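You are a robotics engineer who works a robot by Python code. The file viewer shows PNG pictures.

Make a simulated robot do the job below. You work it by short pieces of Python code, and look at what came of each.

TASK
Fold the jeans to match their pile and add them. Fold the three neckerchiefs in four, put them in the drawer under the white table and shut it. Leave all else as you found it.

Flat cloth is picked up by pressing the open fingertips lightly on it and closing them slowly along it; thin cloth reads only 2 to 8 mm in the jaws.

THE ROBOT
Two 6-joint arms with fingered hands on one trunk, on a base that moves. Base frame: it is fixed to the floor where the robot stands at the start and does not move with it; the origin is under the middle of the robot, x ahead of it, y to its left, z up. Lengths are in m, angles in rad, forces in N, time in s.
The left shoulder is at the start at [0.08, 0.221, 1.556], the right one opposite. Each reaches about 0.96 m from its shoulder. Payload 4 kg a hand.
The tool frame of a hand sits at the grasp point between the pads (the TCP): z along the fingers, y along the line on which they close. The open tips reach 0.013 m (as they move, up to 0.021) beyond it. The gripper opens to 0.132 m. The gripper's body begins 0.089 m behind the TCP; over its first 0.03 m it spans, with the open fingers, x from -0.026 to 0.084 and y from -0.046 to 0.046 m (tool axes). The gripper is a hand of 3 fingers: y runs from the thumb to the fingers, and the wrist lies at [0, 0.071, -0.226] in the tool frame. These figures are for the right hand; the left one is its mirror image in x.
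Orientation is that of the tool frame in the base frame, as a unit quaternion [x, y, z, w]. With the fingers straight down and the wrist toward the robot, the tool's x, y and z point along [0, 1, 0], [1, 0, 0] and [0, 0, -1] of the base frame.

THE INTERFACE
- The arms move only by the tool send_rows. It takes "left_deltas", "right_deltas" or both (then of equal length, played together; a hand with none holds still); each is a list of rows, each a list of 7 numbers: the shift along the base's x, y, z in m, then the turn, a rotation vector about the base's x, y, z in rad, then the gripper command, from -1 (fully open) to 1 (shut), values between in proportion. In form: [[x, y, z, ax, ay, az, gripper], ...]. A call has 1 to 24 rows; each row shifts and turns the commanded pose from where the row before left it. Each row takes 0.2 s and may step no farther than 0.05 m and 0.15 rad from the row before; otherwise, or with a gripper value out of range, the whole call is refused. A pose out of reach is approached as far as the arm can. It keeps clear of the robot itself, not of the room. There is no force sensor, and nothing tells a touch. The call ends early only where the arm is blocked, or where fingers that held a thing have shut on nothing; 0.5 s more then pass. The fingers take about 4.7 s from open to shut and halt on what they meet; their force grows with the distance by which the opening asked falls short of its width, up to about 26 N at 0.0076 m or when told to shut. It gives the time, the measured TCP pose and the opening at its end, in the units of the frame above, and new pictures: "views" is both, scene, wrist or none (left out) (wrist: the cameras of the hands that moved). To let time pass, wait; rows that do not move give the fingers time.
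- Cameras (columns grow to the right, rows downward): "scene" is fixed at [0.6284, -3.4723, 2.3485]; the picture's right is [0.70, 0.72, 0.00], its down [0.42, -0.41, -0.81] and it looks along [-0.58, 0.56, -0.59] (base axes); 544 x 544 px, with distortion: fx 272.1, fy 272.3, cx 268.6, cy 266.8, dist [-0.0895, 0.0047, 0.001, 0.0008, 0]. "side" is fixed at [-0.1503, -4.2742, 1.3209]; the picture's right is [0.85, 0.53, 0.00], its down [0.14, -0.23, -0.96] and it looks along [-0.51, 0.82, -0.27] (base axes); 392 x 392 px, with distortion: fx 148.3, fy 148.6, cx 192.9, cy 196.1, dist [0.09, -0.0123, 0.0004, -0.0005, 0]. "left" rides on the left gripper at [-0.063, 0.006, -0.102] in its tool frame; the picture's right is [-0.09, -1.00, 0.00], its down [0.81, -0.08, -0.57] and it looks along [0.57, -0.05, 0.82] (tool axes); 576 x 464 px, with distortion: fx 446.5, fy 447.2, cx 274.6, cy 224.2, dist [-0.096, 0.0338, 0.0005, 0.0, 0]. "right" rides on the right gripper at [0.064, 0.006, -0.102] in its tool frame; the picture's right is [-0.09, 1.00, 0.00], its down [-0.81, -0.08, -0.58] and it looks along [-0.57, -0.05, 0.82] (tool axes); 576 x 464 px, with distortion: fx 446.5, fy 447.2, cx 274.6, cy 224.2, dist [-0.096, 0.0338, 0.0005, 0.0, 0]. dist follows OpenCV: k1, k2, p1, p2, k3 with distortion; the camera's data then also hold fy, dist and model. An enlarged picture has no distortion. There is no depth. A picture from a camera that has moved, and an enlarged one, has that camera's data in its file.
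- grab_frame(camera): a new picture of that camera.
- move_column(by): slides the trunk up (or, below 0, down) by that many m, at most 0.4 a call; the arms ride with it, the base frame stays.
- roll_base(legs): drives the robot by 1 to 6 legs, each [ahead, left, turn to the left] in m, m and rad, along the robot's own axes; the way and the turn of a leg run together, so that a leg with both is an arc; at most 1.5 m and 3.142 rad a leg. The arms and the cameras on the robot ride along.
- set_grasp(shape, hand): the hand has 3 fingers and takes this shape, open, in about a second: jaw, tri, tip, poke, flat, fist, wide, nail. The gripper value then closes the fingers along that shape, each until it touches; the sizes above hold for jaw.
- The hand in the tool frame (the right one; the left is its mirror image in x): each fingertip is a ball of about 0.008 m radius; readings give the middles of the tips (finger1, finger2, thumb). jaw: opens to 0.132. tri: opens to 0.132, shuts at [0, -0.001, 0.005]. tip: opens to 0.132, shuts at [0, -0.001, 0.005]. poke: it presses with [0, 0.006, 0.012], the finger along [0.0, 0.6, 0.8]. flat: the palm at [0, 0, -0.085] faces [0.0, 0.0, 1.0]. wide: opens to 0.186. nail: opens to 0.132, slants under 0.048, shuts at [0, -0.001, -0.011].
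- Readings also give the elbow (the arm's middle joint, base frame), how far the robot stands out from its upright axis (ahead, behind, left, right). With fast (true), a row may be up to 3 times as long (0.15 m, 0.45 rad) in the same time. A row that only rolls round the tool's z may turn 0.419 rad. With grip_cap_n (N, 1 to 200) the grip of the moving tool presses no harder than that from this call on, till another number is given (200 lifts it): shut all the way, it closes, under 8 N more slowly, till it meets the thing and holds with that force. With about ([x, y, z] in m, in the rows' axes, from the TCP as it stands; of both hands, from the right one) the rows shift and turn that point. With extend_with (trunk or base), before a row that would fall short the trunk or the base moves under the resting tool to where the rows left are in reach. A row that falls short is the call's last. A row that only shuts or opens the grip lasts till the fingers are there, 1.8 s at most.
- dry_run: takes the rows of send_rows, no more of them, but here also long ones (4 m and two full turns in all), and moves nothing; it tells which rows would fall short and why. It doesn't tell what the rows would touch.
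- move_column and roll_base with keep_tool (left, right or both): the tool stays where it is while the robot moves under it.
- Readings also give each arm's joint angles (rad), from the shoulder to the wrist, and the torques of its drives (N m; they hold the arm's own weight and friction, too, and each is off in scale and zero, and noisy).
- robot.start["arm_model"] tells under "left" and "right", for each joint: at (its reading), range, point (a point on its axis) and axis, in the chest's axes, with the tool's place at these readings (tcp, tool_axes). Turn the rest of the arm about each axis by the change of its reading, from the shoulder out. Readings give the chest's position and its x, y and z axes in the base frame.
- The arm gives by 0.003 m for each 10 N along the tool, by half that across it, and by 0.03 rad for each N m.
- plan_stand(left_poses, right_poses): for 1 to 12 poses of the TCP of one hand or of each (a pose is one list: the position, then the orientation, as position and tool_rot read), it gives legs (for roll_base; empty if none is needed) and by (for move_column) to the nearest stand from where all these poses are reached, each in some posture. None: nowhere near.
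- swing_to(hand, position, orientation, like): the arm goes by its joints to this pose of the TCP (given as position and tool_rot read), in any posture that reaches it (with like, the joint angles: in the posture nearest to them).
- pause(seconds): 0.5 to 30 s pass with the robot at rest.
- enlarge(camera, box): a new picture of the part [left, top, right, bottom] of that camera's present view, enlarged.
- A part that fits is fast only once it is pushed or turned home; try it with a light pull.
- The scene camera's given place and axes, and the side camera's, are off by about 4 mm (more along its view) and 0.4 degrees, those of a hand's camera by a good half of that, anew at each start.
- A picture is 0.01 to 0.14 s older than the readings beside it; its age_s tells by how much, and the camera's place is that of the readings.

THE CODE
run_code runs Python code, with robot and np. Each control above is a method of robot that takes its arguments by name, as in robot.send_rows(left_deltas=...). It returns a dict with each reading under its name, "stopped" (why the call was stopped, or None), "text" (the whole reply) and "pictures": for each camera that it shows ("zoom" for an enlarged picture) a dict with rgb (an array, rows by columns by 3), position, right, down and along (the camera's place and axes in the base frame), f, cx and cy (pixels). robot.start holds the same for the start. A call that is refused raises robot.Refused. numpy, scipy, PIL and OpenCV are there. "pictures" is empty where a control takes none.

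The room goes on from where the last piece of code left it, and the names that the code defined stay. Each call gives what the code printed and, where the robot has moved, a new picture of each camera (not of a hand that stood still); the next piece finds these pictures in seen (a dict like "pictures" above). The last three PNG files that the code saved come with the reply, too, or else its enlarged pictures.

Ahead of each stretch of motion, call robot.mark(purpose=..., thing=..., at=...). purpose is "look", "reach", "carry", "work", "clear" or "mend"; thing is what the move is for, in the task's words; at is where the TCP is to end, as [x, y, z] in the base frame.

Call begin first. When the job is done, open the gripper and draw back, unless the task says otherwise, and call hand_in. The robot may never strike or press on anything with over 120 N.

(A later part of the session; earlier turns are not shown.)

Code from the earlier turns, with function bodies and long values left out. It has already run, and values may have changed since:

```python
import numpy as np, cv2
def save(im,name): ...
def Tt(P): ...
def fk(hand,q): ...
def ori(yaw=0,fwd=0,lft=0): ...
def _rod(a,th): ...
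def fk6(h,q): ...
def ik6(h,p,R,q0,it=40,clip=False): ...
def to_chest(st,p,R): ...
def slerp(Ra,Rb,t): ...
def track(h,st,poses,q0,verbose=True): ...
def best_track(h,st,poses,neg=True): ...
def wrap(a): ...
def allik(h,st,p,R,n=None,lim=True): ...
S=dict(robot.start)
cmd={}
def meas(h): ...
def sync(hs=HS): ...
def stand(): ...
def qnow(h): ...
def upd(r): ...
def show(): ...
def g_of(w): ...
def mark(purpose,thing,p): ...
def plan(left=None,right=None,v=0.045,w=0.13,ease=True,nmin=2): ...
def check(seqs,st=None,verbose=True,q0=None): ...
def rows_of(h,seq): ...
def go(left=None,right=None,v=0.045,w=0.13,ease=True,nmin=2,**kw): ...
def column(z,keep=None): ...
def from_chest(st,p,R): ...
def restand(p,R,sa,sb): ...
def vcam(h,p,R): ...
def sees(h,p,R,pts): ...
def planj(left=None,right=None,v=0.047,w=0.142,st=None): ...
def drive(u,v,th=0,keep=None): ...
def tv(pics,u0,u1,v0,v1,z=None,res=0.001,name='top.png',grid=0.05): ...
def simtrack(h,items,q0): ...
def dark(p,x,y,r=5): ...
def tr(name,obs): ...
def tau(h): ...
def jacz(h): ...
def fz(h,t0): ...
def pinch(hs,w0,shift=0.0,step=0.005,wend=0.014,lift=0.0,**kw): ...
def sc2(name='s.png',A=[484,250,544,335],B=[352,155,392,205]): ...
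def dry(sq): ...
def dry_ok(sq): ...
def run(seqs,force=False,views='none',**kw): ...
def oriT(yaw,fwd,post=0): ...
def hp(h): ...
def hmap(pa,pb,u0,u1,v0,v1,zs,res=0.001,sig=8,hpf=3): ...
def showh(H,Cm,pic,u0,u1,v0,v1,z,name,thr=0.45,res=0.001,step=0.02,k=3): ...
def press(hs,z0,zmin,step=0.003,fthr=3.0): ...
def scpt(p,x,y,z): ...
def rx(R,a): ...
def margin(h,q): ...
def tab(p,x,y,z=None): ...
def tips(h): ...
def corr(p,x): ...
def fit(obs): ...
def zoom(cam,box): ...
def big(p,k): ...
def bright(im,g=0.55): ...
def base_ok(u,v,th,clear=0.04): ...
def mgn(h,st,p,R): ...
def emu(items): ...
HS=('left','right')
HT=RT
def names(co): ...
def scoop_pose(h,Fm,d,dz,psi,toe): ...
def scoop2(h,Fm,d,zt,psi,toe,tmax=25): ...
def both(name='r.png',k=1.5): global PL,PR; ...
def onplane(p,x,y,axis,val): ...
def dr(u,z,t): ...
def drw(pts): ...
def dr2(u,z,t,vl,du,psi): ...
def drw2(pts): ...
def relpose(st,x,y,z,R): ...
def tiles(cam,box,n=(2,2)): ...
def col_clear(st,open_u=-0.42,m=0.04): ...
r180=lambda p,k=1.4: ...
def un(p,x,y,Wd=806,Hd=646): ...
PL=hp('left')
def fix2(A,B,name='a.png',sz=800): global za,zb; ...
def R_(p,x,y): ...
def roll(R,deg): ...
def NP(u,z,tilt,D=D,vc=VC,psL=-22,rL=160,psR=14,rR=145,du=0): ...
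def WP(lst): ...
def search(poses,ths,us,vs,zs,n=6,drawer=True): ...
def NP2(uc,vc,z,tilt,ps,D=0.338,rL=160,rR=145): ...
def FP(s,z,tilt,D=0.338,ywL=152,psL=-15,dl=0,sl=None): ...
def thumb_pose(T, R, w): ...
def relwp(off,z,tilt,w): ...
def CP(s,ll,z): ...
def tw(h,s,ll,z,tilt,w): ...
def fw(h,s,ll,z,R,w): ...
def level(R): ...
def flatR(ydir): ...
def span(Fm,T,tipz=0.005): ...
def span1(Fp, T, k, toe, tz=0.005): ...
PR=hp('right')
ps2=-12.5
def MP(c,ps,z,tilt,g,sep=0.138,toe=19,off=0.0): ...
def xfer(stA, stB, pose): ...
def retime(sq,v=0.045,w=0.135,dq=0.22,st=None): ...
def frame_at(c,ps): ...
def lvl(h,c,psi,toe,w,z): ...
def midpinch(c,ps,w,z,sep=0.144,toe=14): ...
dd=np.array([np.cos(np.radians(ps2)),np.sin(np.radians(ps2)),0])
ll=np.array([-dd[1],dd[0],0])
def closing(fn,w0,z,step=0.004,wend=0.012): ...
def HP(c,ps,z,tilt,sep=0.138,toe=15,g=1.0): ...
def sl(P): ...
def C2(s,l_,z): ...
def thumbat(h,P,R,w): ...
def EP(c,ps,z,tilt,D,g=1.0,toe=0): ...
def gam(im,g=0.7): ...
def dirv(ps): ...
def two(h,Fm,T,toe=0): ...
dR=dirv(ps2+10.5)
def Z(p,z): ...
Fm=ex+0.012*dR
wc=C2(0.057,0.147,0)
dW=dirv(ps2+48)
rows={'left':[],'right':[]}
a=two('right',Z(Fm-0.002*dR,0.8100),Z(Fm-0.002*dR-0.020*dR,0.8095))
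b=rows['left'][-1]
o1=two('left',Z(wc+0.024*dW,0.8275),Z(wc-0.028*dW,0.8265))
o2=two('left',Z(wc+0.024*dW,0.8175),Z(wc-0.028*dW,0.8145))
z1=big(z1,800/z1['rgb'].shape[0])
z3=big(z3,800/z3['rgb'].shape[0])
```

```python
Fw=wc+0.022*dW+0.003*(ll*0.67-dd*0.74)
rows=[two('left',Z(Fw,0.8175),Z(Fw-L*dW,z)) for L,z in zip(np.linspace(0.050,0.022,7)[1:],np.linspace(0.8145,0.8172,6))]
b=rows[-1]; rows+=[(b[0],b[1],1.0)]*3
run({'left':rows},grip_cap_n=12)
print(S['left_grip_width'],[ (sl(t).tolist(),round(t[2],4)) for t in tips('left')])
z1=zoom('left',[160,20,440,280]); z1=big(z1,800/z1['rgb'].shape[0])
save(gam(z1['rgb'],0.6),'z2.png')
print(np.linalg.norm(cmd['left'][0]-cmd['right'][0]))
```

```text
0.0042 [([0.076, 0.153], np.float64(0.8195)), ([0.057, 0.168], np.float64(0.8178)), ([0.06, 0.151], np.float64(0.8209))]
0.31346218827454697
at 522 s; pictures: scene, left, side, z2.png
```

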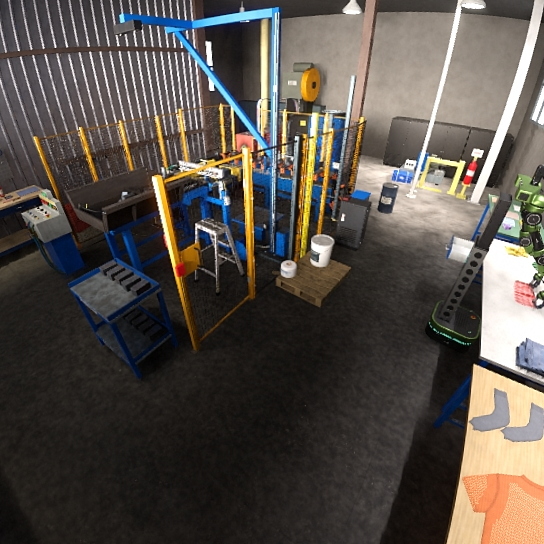

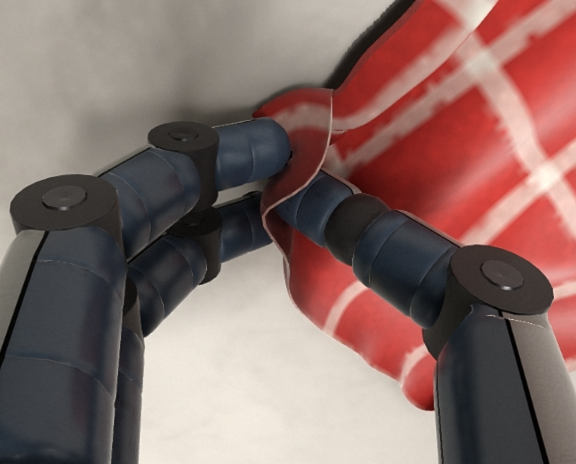

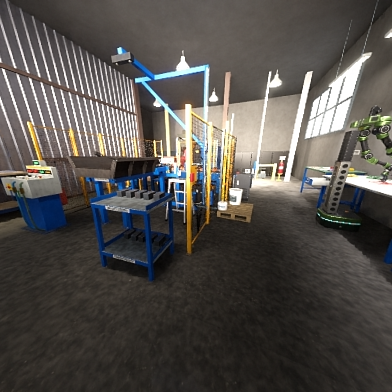

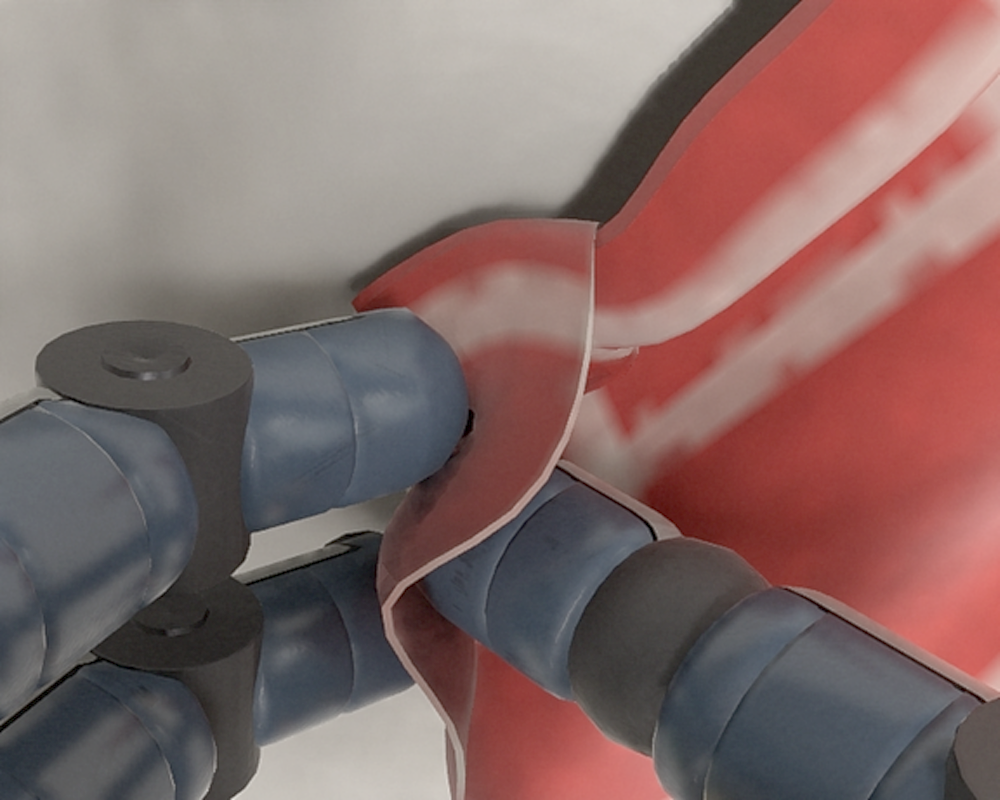

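```python
pr=cmd['right'][0]; pl=cmd['left'][0]
e=dirv(ps2+90+3)
pl2=Z(pr+e*0.352,0.838); print(pl,pl2)
sq=plan(left=[(pl2,HT('left',ps2+30,10,0),1.0)],right=[(Z(pr,0.822),HT('right',ps2+6,7,0),1.0)],v=0.012,w=0.06)
check(sq)
run(sq,grip_cap_n=12)
for h in HS: print(h,S[h+'_grip_width'])
both()
fix2([494,260,544,320],[352,160,392,200])
```

```text
[ 0.47560093 -0.83108889  0.82184301] [ 0.53768234 -0.79726096  0.838     ]
check left rows 8 margin 0.33 at row 3 joint 4 wrist 1.66 elbow z 1.23 dq 0.04 q_end [ 0.05  0.35  0.81  0.17 -1.66  0.32]
check right rows 8 margin 0.11 at row 0 joint 2 wrist 1.58 elbow z 1.25 dq 0.05 q_end [-0.22  0.4   0.68  0.13 -1.64  0.21]
left 0.0041
right 0.0053
at 525 s; pictures: scene, right, left, side, r.png, a.png
```

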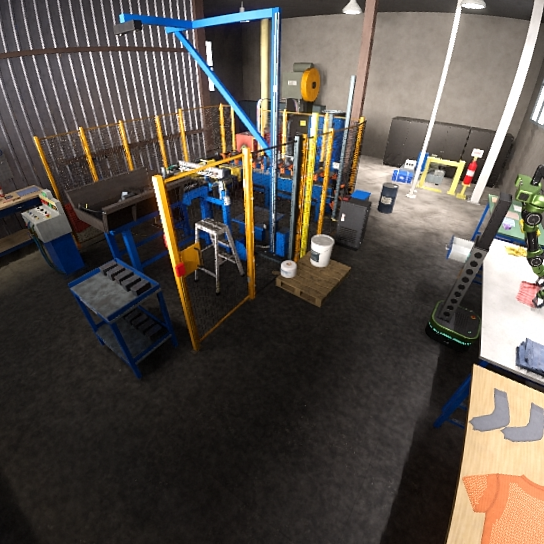

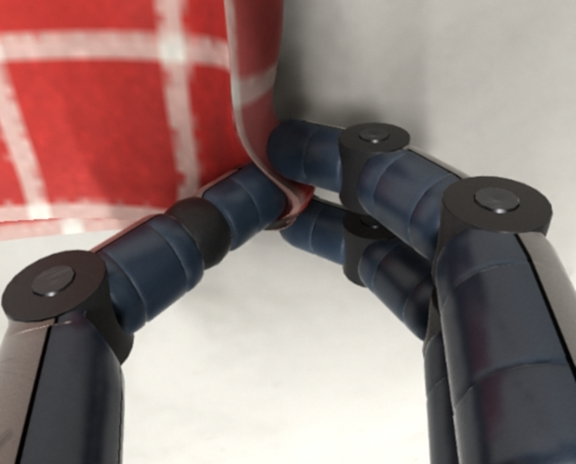

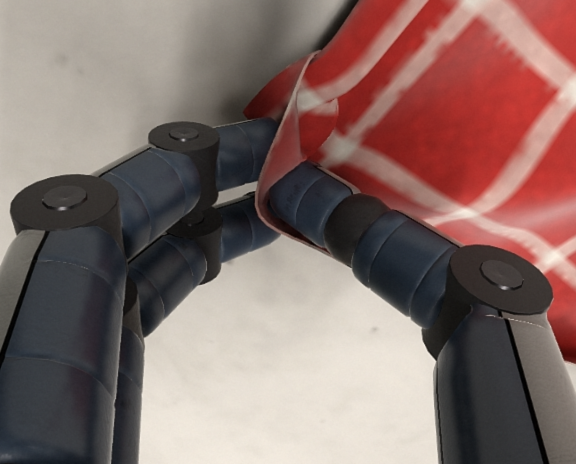

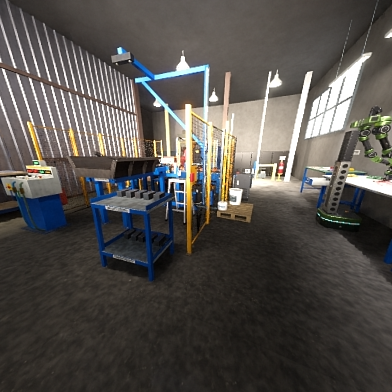

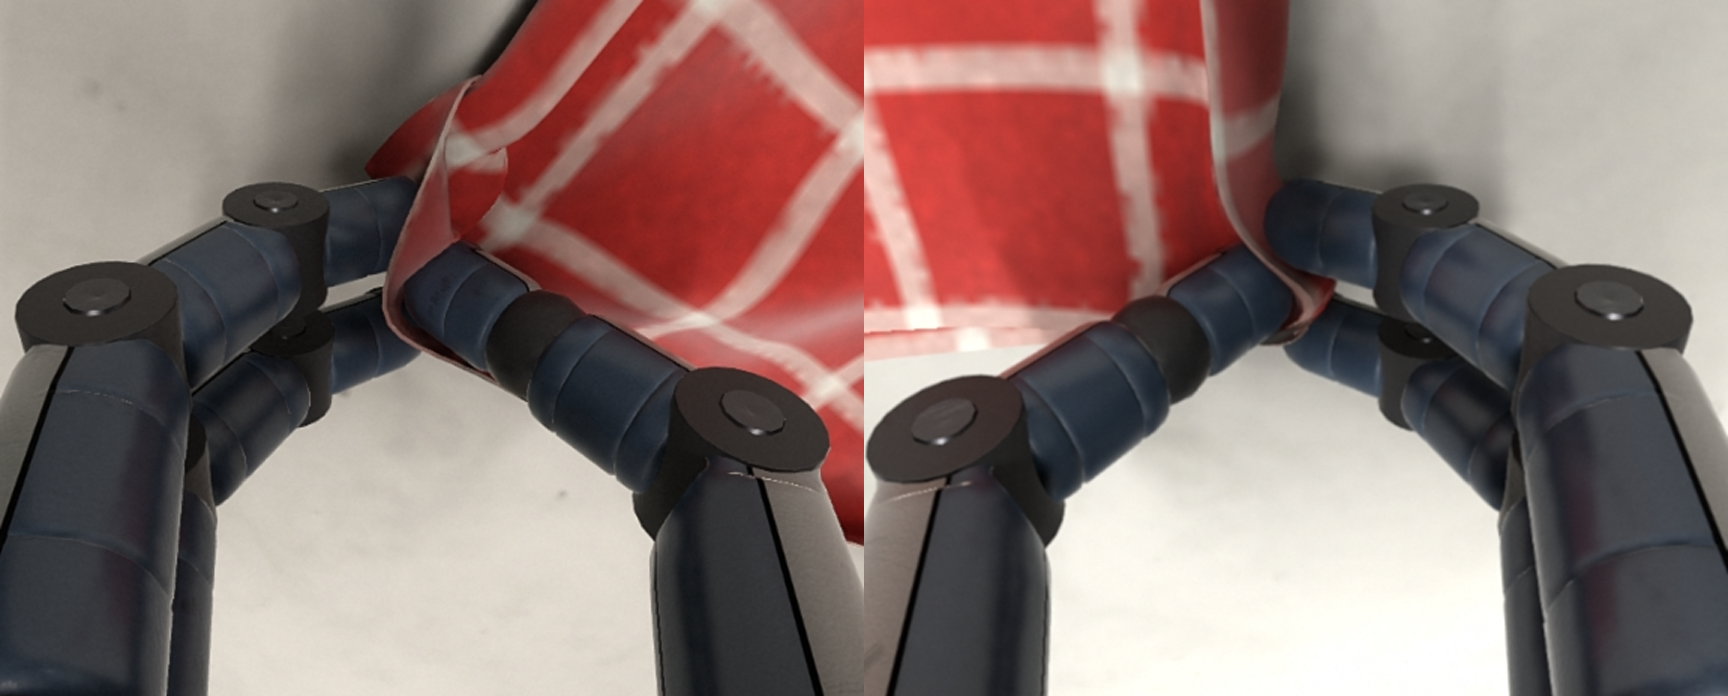

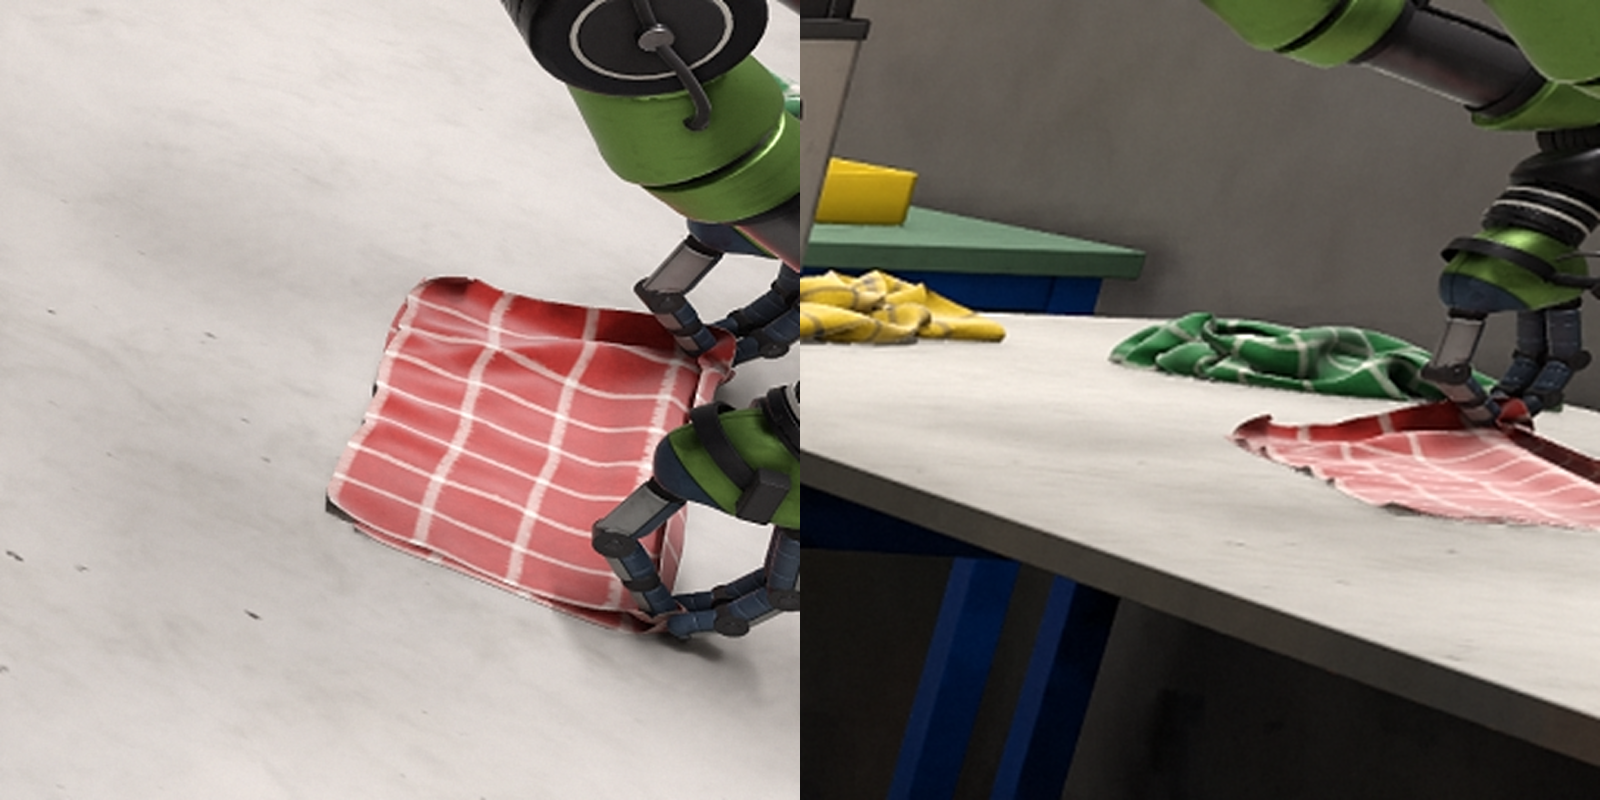

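```python
def EP2(c,ps,z,tilt,D,yl=15,yr=0,g=1.0):
    l_=np.array([-np.sin(np.radians(ps)),np.cos(np.radians(ps)),0]); q=np.array([c[0],c[1],z])
    return {'left':(q+l_*D/2,HT('left',ps+yl,tilt,0),g),'right':(q-l_*D/2,HT('right',ps+yr,tilt,0),g)}
c3=(cmd['left'][0]+cmd['right'][0])/2; print(c3)
pth=[EP2(c3,-9.5,0.87,15,0.359,22),EP2(c3,-9.5,0.95,36,0.360,18),EP2(c3,-9.5,1.04,58,0.360,15)]
sq=plan(**WP(pth),v=0.028,w=0.1)
check(sq)
run(sq,grip_cap_n=12)
for h in HS: print(h,S[h+'_grip_width'])
both()
fix2([504,255,544,310],[362,155,392,195])
```

```text
[ 0.50863396 -0.97084723  0.83      ]
check left rows 11 margin 0.25 at row 10 joint 1 wrist 1.41 elbow z 1.20 dq 0.16 q_end [-0.05 -0.25  1.97 -0.07 -1.41  0.24]
check right rows 11 margin 0.22 at row 10 joint 1 wrist 1.43 elbow z 1.20 dq 0.24 q_end [-0.4  -0.28  1.99 -0.14 -1.43  0.47]
left 0.0041
right 0.0042
at 529 s; pictures: scene, right, left, side, r.png, a.png
```

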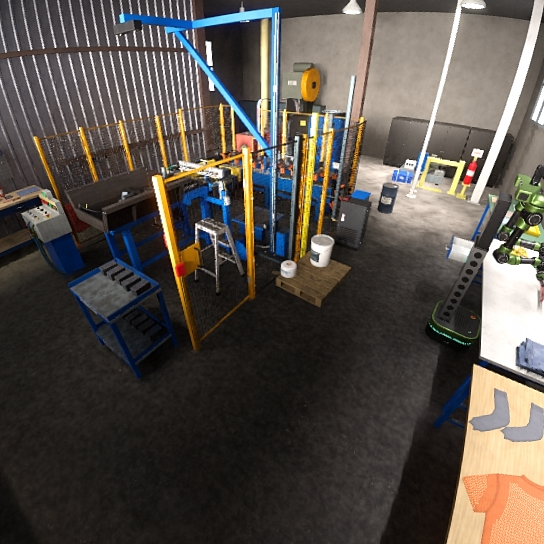

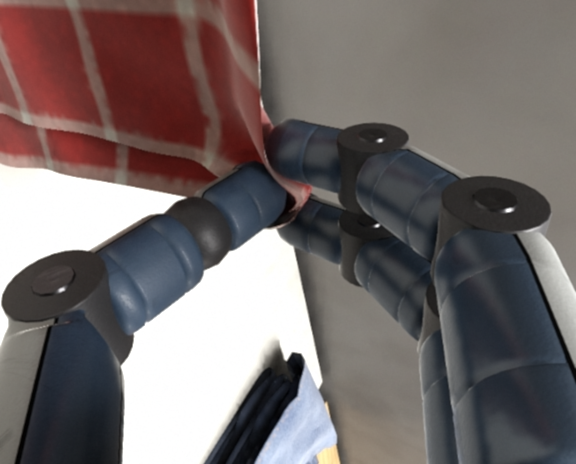

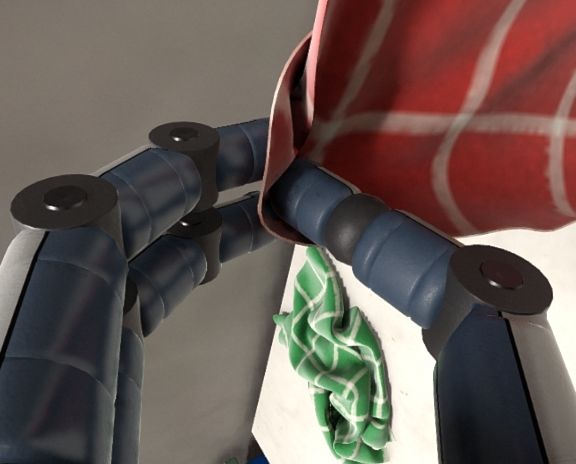

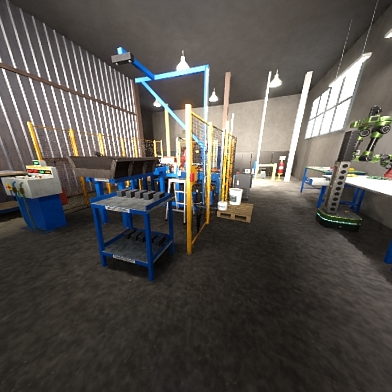

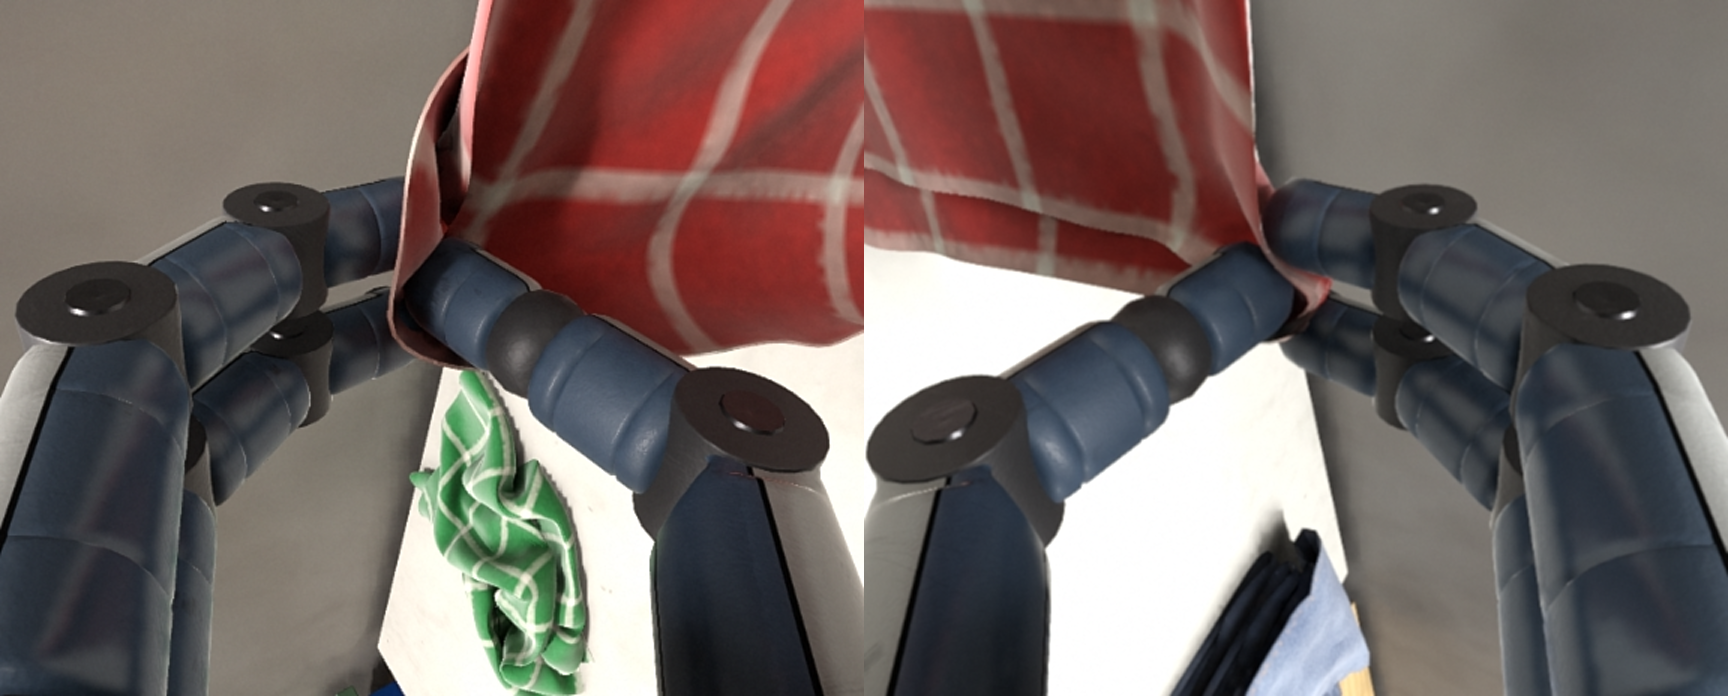

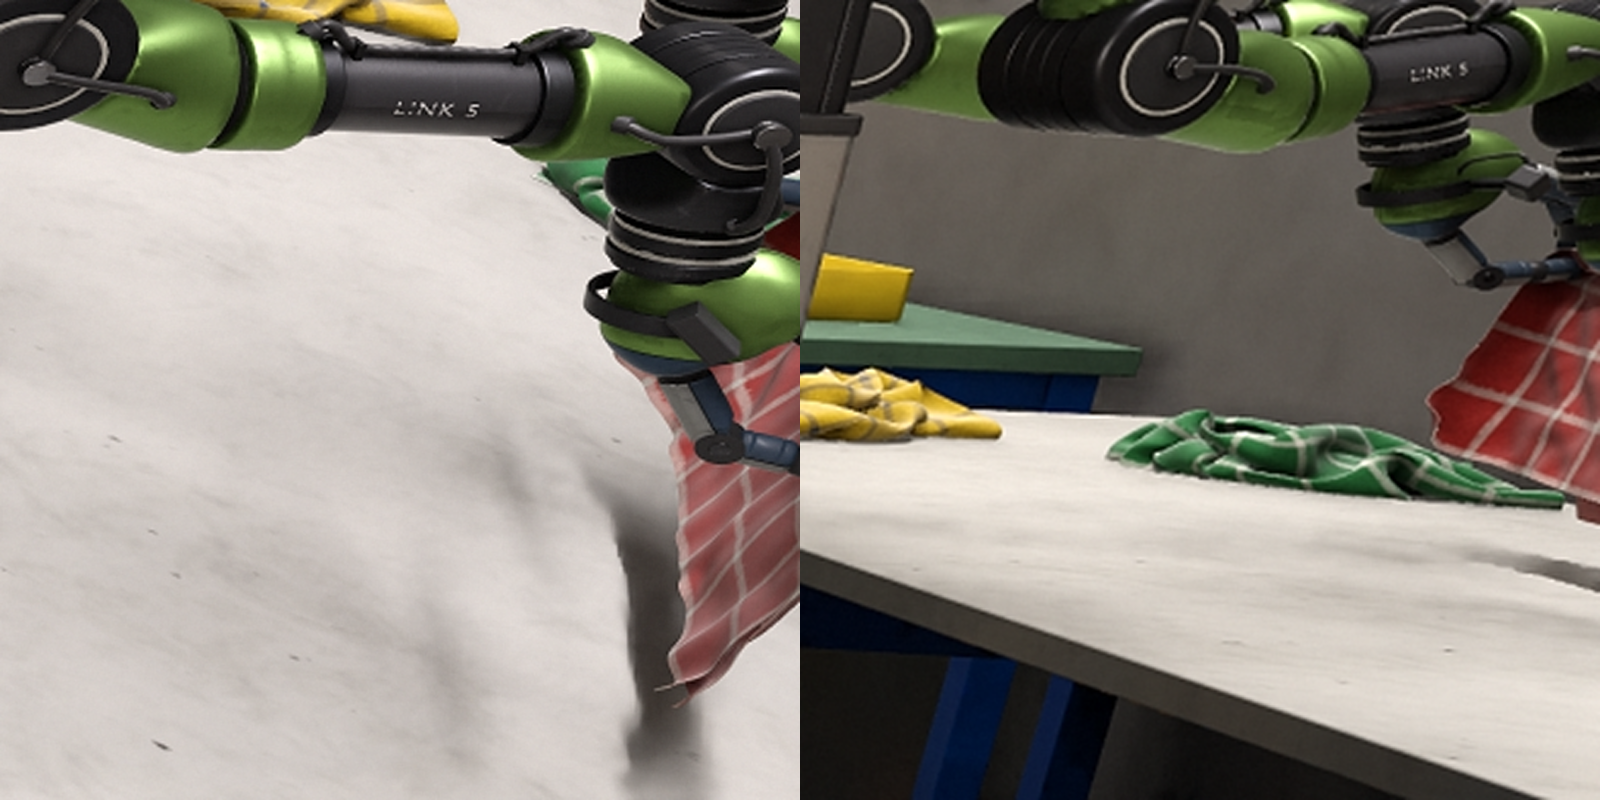

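```python
z2=zoom('scene',[532,276,544,308]); z2=big(z2,900/z2['rgb'].shape[0])
z3=zoom('side',[380,166,392,186]); z3=big(z3,900/z3['rgb'].shape[0])
print(z2['rgb'].shape,z3['rgb'].shape)
save(np.hstack([gam(z2['rgb']),gam(z3['rgb'])]),'z2.png')
save(np.hstack([gam(big(PL,1.5)['rgb'],0.55),gam(big(PR,1.5)['rgb'],0.55)]),'r.png')
```

```text
(900, 900, 3) (900, 900, 3)
at 529 s; pictures: z2.png, r.png
```

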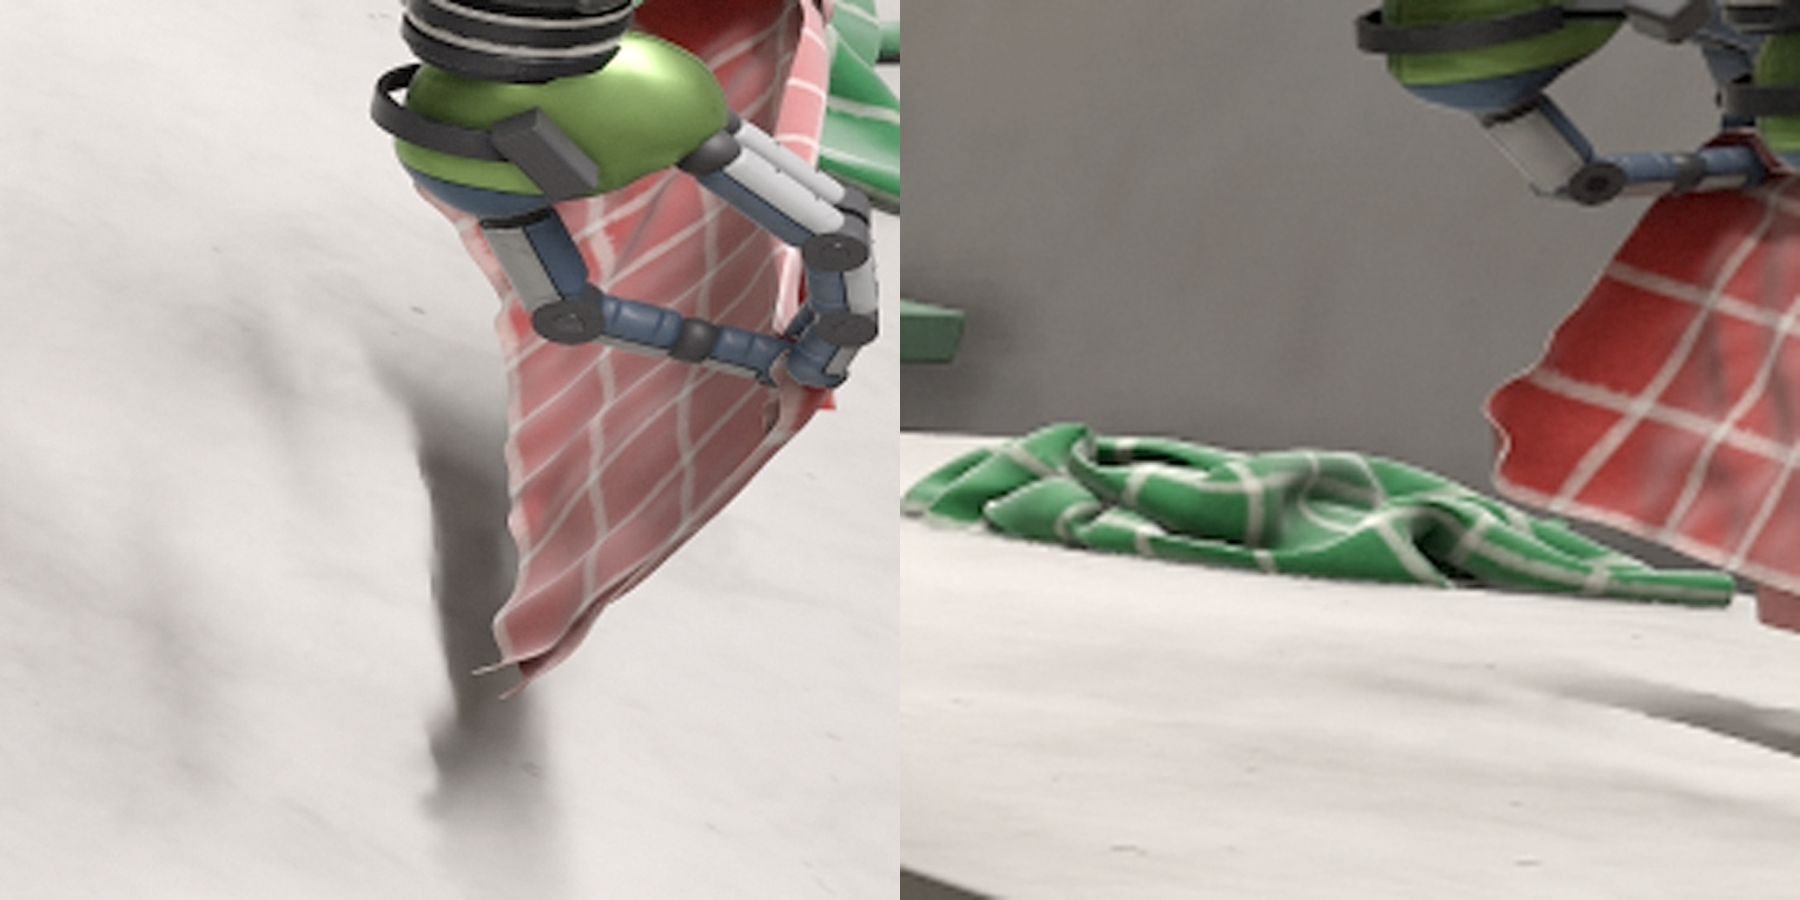

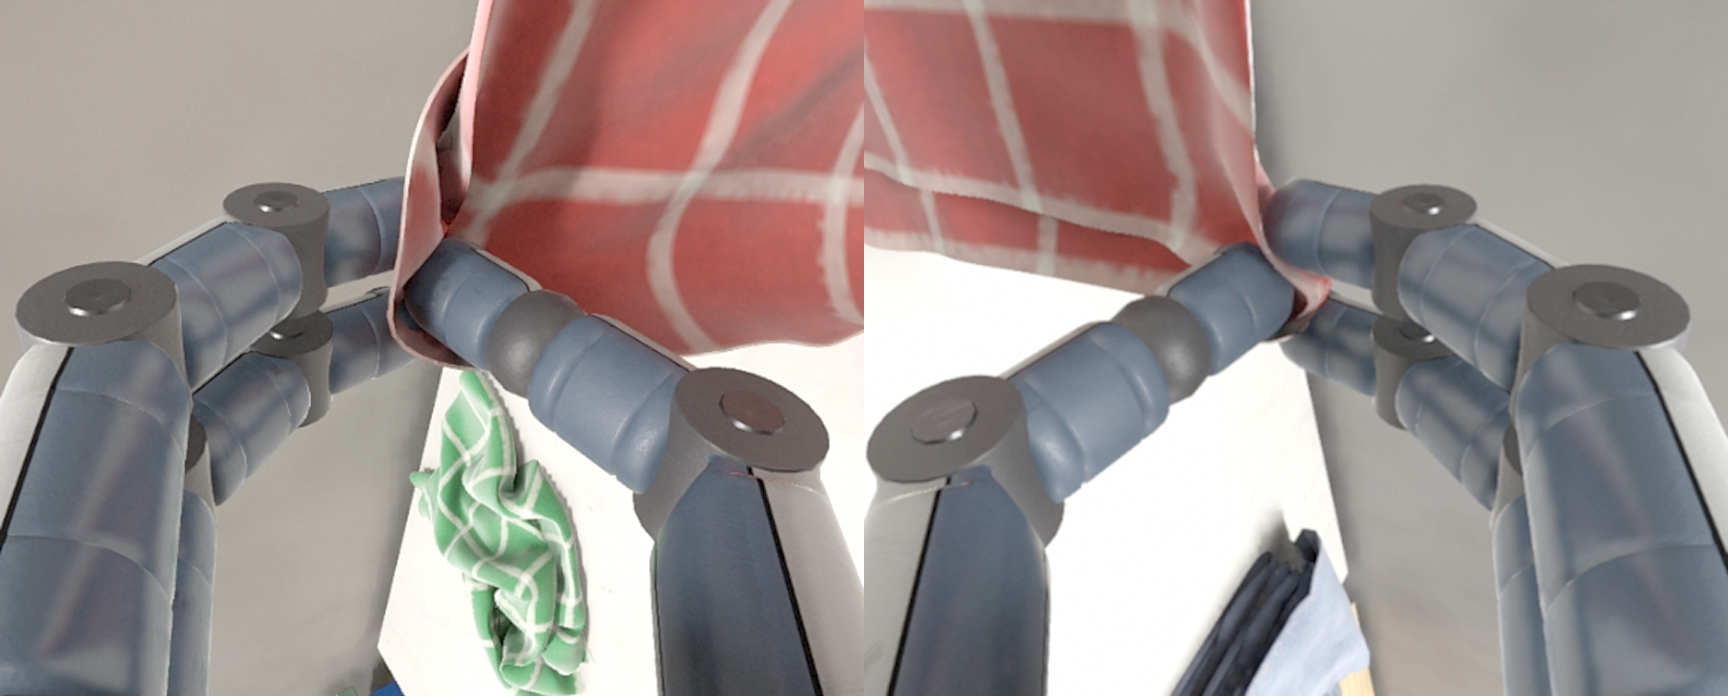

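```python
R_=HT('left',0,58,0); print(roll(R_,50)[:,1].round(2),roll(R_,-50)[:,1].round(2))
def EP3(u,v,ps,z,tilt,D=0.36,rl=-55,g=1.0):
    l_=np.array([-np.sin(np.radians(ps)),np.cos(np.radians(ps)),0]); q=np.array([u,v,z])
    return {'left':(q+l_*D/2,roll(HT('left',ps+10,tilt,0),rl),g),'right':(q-l_*D/2,HT('right',ps,tilt,0),g)}
ps_=[]
for u,z,t in [(0.31,1.035,62),(0.385,0.93,40),(0.475,0.824,18)]:
    m=EP3(u,-0.97,-9.5,z,t); ps_+=[(h,m[h][0],m[h][1]) for h in HS]
res=search(ps_,[-9],[-0.20,-0.16,-0.12,-0.08,-0.04],[-0.90,-0.96],[1.50,1.54,1.58],n=8)
```

```text
[0.34 0.77 0.55] [ 0.34 -0.77  0.55]
(0.11, -0.16, -0.9, -9, 1.5, array([0.18, 0.11, 0.31, 0.26, 0.29, 0.21]))
(0.09, -0.16, -0.96, -9, 1.5, array([0.09, 0.14, 0.39, 0.26, 0.41, 0.19]))
(-0.0, -0.12, -0.96, -9, 1.58, array([-0.]))
(-0.01, -0.12, -0.9, -9, 1.5, array([ 0.09, -0.01]))
(-0.02, -0.12, -0.9, -9, 1.54, array([ 0.09, -0.02]))
(-0.02, -0.12, -0.9, -9, 1.58, array([ 0.09, -0.02]))
(-0.02, -0.12, -0.96, -9, 1.5, array([-0.02]))
(-0.02, -0.12, -0.96, -9, 1.54, array([-0.02]))
at 529 s; pictures: none, as the robot has not moved
```

```python
ps_=[]
for u,z,t in [(0.32,1.035,62),(0.39,0.93,40),(0.475,0.824,20)]:
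    m=EP3(u,-0.97,-9.5,z,t,rl=55); ps_+=[(h,m[h][0],m[h][1]) for h in HS]
res=search(ps_,[-9],[-0.20,-0.16,-0.13,-0.10],[-0.90,-0.95],[1.46,1.50,1.54,1.58],n=8)
```

```text
(0.17, -0.2, -0.9, -9, 1.46, array([0.2 , 0.29, 0.51, 0.17, 0.47, 0.17]))
(0.16, -0.2, -0.95, -9, 1.46, array([0.19, 0.3 , 0.44, 0.17, 0.48, 0.16]))
(0.08, -0.16, -0.9, -9, 1.46, array([0.08, 0.17, 0.43, 0.15, 0.5 , 0.25]))
(0.07, -0.16, -0.95, -9, 1.46, array([0.07, 0.19, 0.42, 0.15, 0.44, 0.26]))
(0.06, -0.16, -0.9, -9, 1.5, array([0.06, 0.14, 0.42, 0.26, 0.52, 0.29]))
(0.05, -0.16, -0.95, -9, 1.5, array([0.05, 0.16, 0.42, 0.26, 0.53, 0.29]))
(-0.01, -0.13, -0.9, -9, 1.46, array([-0.01]))
(-0.01, -0.13, -0.9, -9, 1.58, array([-0.01]))
at 529 s; pictures: none, as the robot has not moved
```

```python
m=EP3(c3[0]+0.01,c3[1],-9.5,1.04,62,rl=55)
sq=plan(**WP([m]),v=0.028,w=0.14); check(sq)
run(sq,grip_cap_n=12)
drive(-0.20,-0.945,np.radians(-8))
column(1.48,'both'); print(stand())
for h in HS: print(h,S[h+'_grip_width'],cmd[h][0].round(3))
both()
fix2([494,255,544,315],[352,155,392,195])
```

```text
check left rows 8 margin 0.20 at row 7 joint 1 wrist 1.13 elbow z 1.21 dq 0.11 q_end [ 0.21 -0.3   1.9   0.69 -1.13  0.39]
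check right rows 8 margin 0.22 at row 7 joint 1 wrist 1.34 elbow z 1.21 dq 0.01 q_end [-0.41 -0.28  1.96 -0.18 -1.34  0.49]
(np.float64(-0.20144329266686534), np.float64(-0.9474547798388753), np.float64(-0.1422364627549462), 1.4816)
left 0.004 [ 0.357 -0.788  1.041]
right 0.0042 [ 0.28  -1.138  1.041]
at 537 s; pictures: scene, right, left, side, r.png, a.png
```

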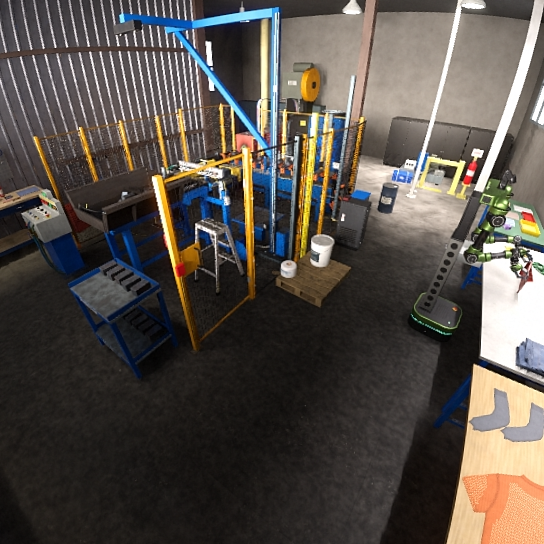

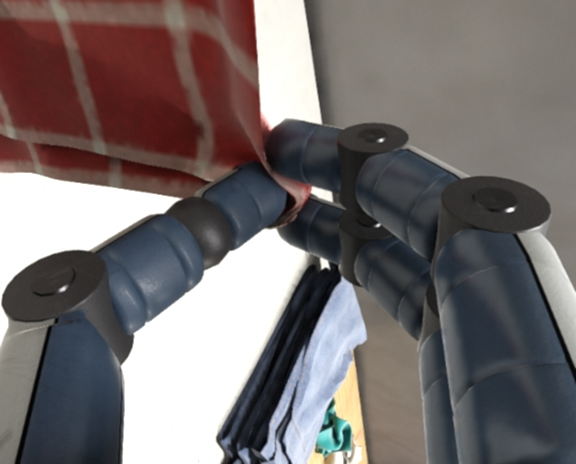

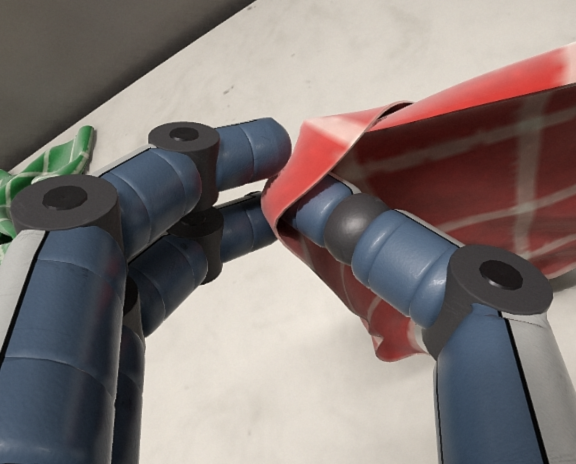

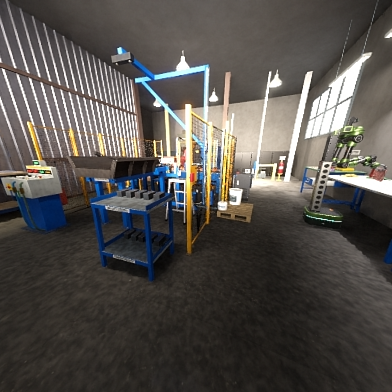

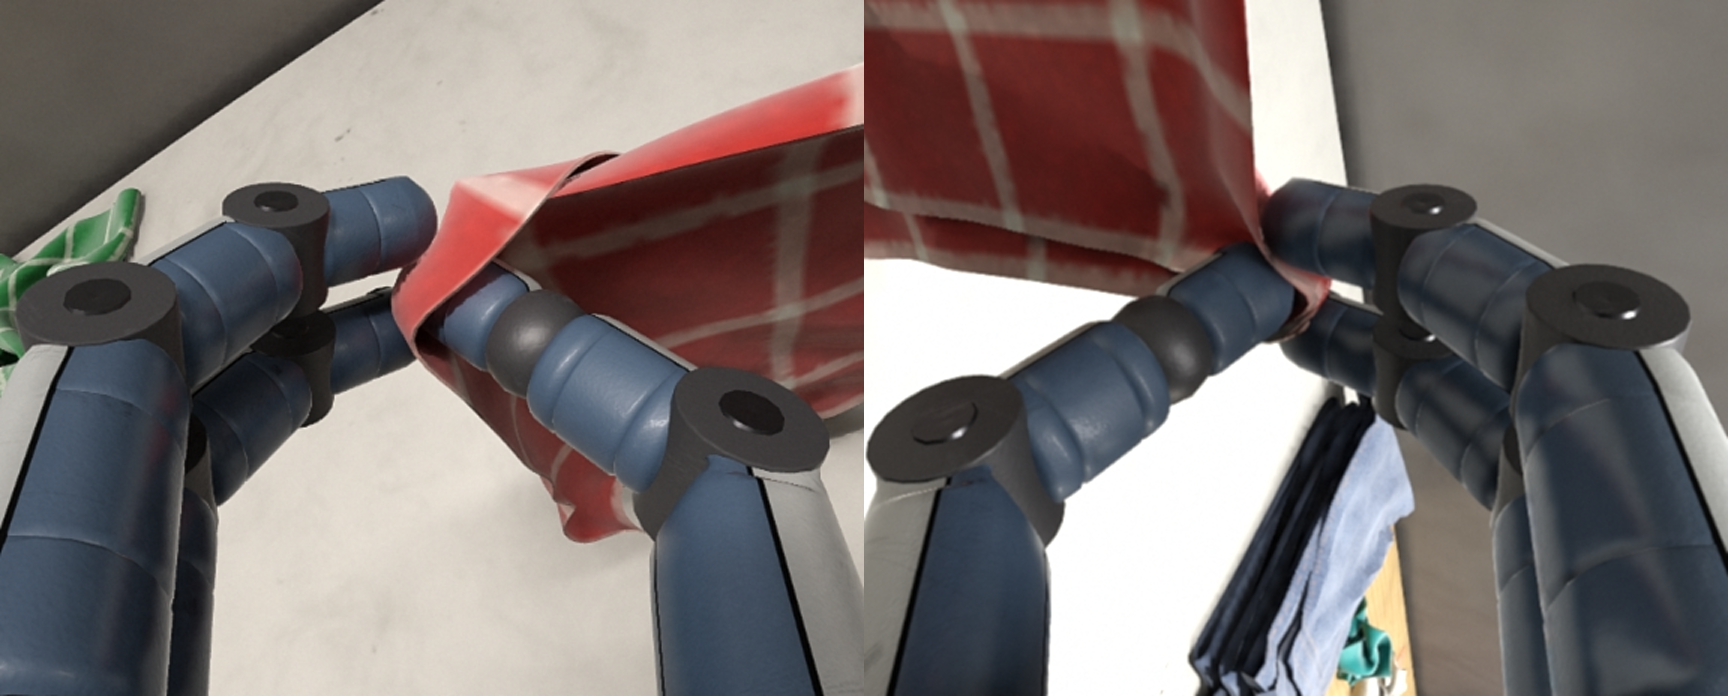

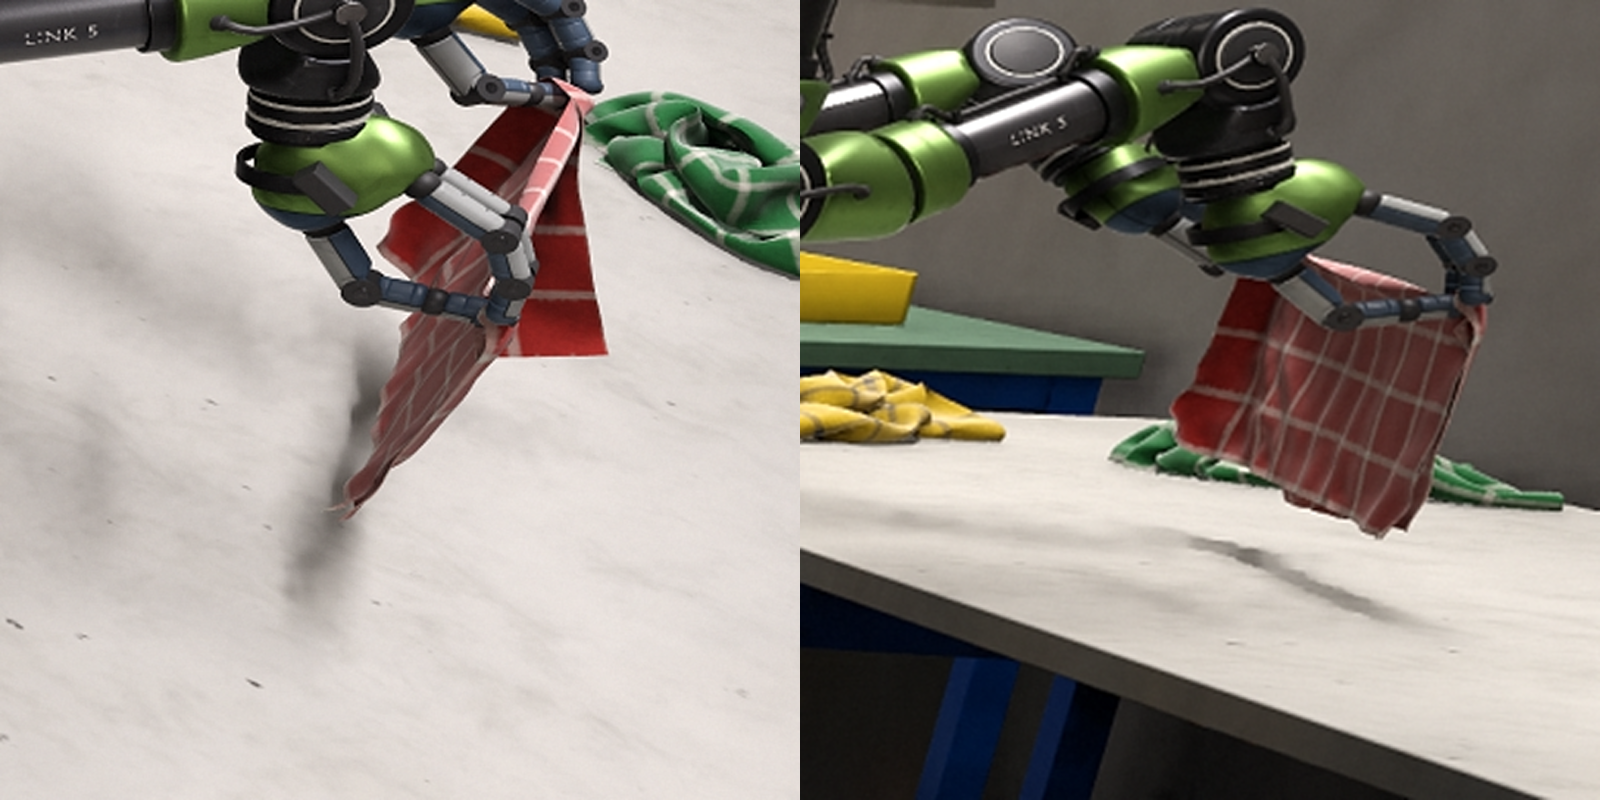

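```python
def ZY(az,t,yref):
    z=np.array([np.sin(np.radians(t))*np.cos(np.radians(az)),np.sin(np.radians(t))*np.sin(np.radians(az)),-np.cos(np.radians(t))])
    y=np.array(yref,float); y=y-z*(y@z); y/=np.linalg.norm(y); return np.column_stack([np.cross(y,z),y,z])
st=stand(); ps3=-12.3; l3=dirv(ps3+90); d3=dirv(ps3)
pl=cmd['left'][0]
print(cmd['left'][1].round(2))
for az in (-40,-55,-70,-85):
    for t in (35,50,65):
        R=ZY(az,t,l3); out=[]
        for p in (pl,Z(pl+0.07*d3,0.93),Z(pl+0.16*d3,0.826)):
            m=mgn('left',st,p,R); out.append(round(m[0],2))
        print(az,t,out,m[1].round(2) if m[1] is not None else None)
```

```text
[[-0.36  0.31  0.88]
 [ 0.59  0.81 -0.04]
 [-0.72  0.51 -0.47]]
-40 35 [np.float64(0.14), np.float64(0.36), np.float64(-0.14)] [ 0.27  0.73  0.21  1.16 -1.27  0.36]
-40 50 [np.float64(0.18), np.float64(0.37), -9] None
-40 65 [np.float64(0.18), np.float64(0.35), -9] None
-55 35 [np.float64(0.05), np.float64(0.25), -9] None
-55 50 [np.float64(0.03), np.float64(0.2), -9] None
-55 65 [np.float64(-0.02), np.float64(0.13), -9] None
-70 35 [np.float64(-0.02), np.float64(0.17), -9] None
-70 50 [np.float64(-0.07), np.float64(0.08), -9] None
-70 65 [np.float64(-0.18), np.float64(-0.02), -9] None
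-85 35 [np.float64(-0.06), np.float64(0.12), -9] None
-85 50 [np.float64(-0.11), np.float64(0.03), -9] None
-85 65 [np.float64(-0.25), -9, -9] None
at 537 s; pictures: none, as the robot has not moved
```

```python
c3=(cmd['left'][0]+cmd['right'][0])/2
def EP4(s,lat,z,tilt,rl=100,az=-15,D=0.36,g=1.0):
    q=Z(c3+s*d3+lat*l3,z)
    return {'left':(q+l3*D/2,roll(HT('left',ps3+az,min(tilt,45),0),rl-az),g),'right':(q-l3*D/2,HT('right',ps3,tilt,0),g)}
for a in [(0,0,1.03,60),(0.03,-0.005,0.985,52),(0.08,-0.02,0.92,40),(0.165,-0.04,0.826,20)]:
    m=EP4(*a); print([round(mgn(h,st,*m[h][:2])[0],2) for h in HS])
sq=plan(**WP([EP4(0,0,1.03,60)]),v=0.028,w=0.14); check(sq)
run(sq,grip_cap_n=12)
both()
fix2([494,255,544,315],[352,155,392,195])
```

```text
[np.float64(0.37), np.float64(0.28)]
[np.float64(0.42), np.float64(0.3)]
[np.float64(0.56), np.float64(0.25)]
[np.float64(0.32), np.float64(0.16)]
check left rows 8 margin 0.24 at row 0 joint 1 wrist 1.40 elbow z 1.11 dq 0.08 q_end [ 0.43 -0.13  1.99  1.19 -1.55  1.14]
check right rows 8 margin 0.27 at row 0 joint 1 wrist 1.64 elbow z 1.11 dq 0.00 q_end [-0.4  -0.22  2.18 -0.16 -1.65  0.44]
at 539 s; pictures: scene, right, left, side, r.png, a.png
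```

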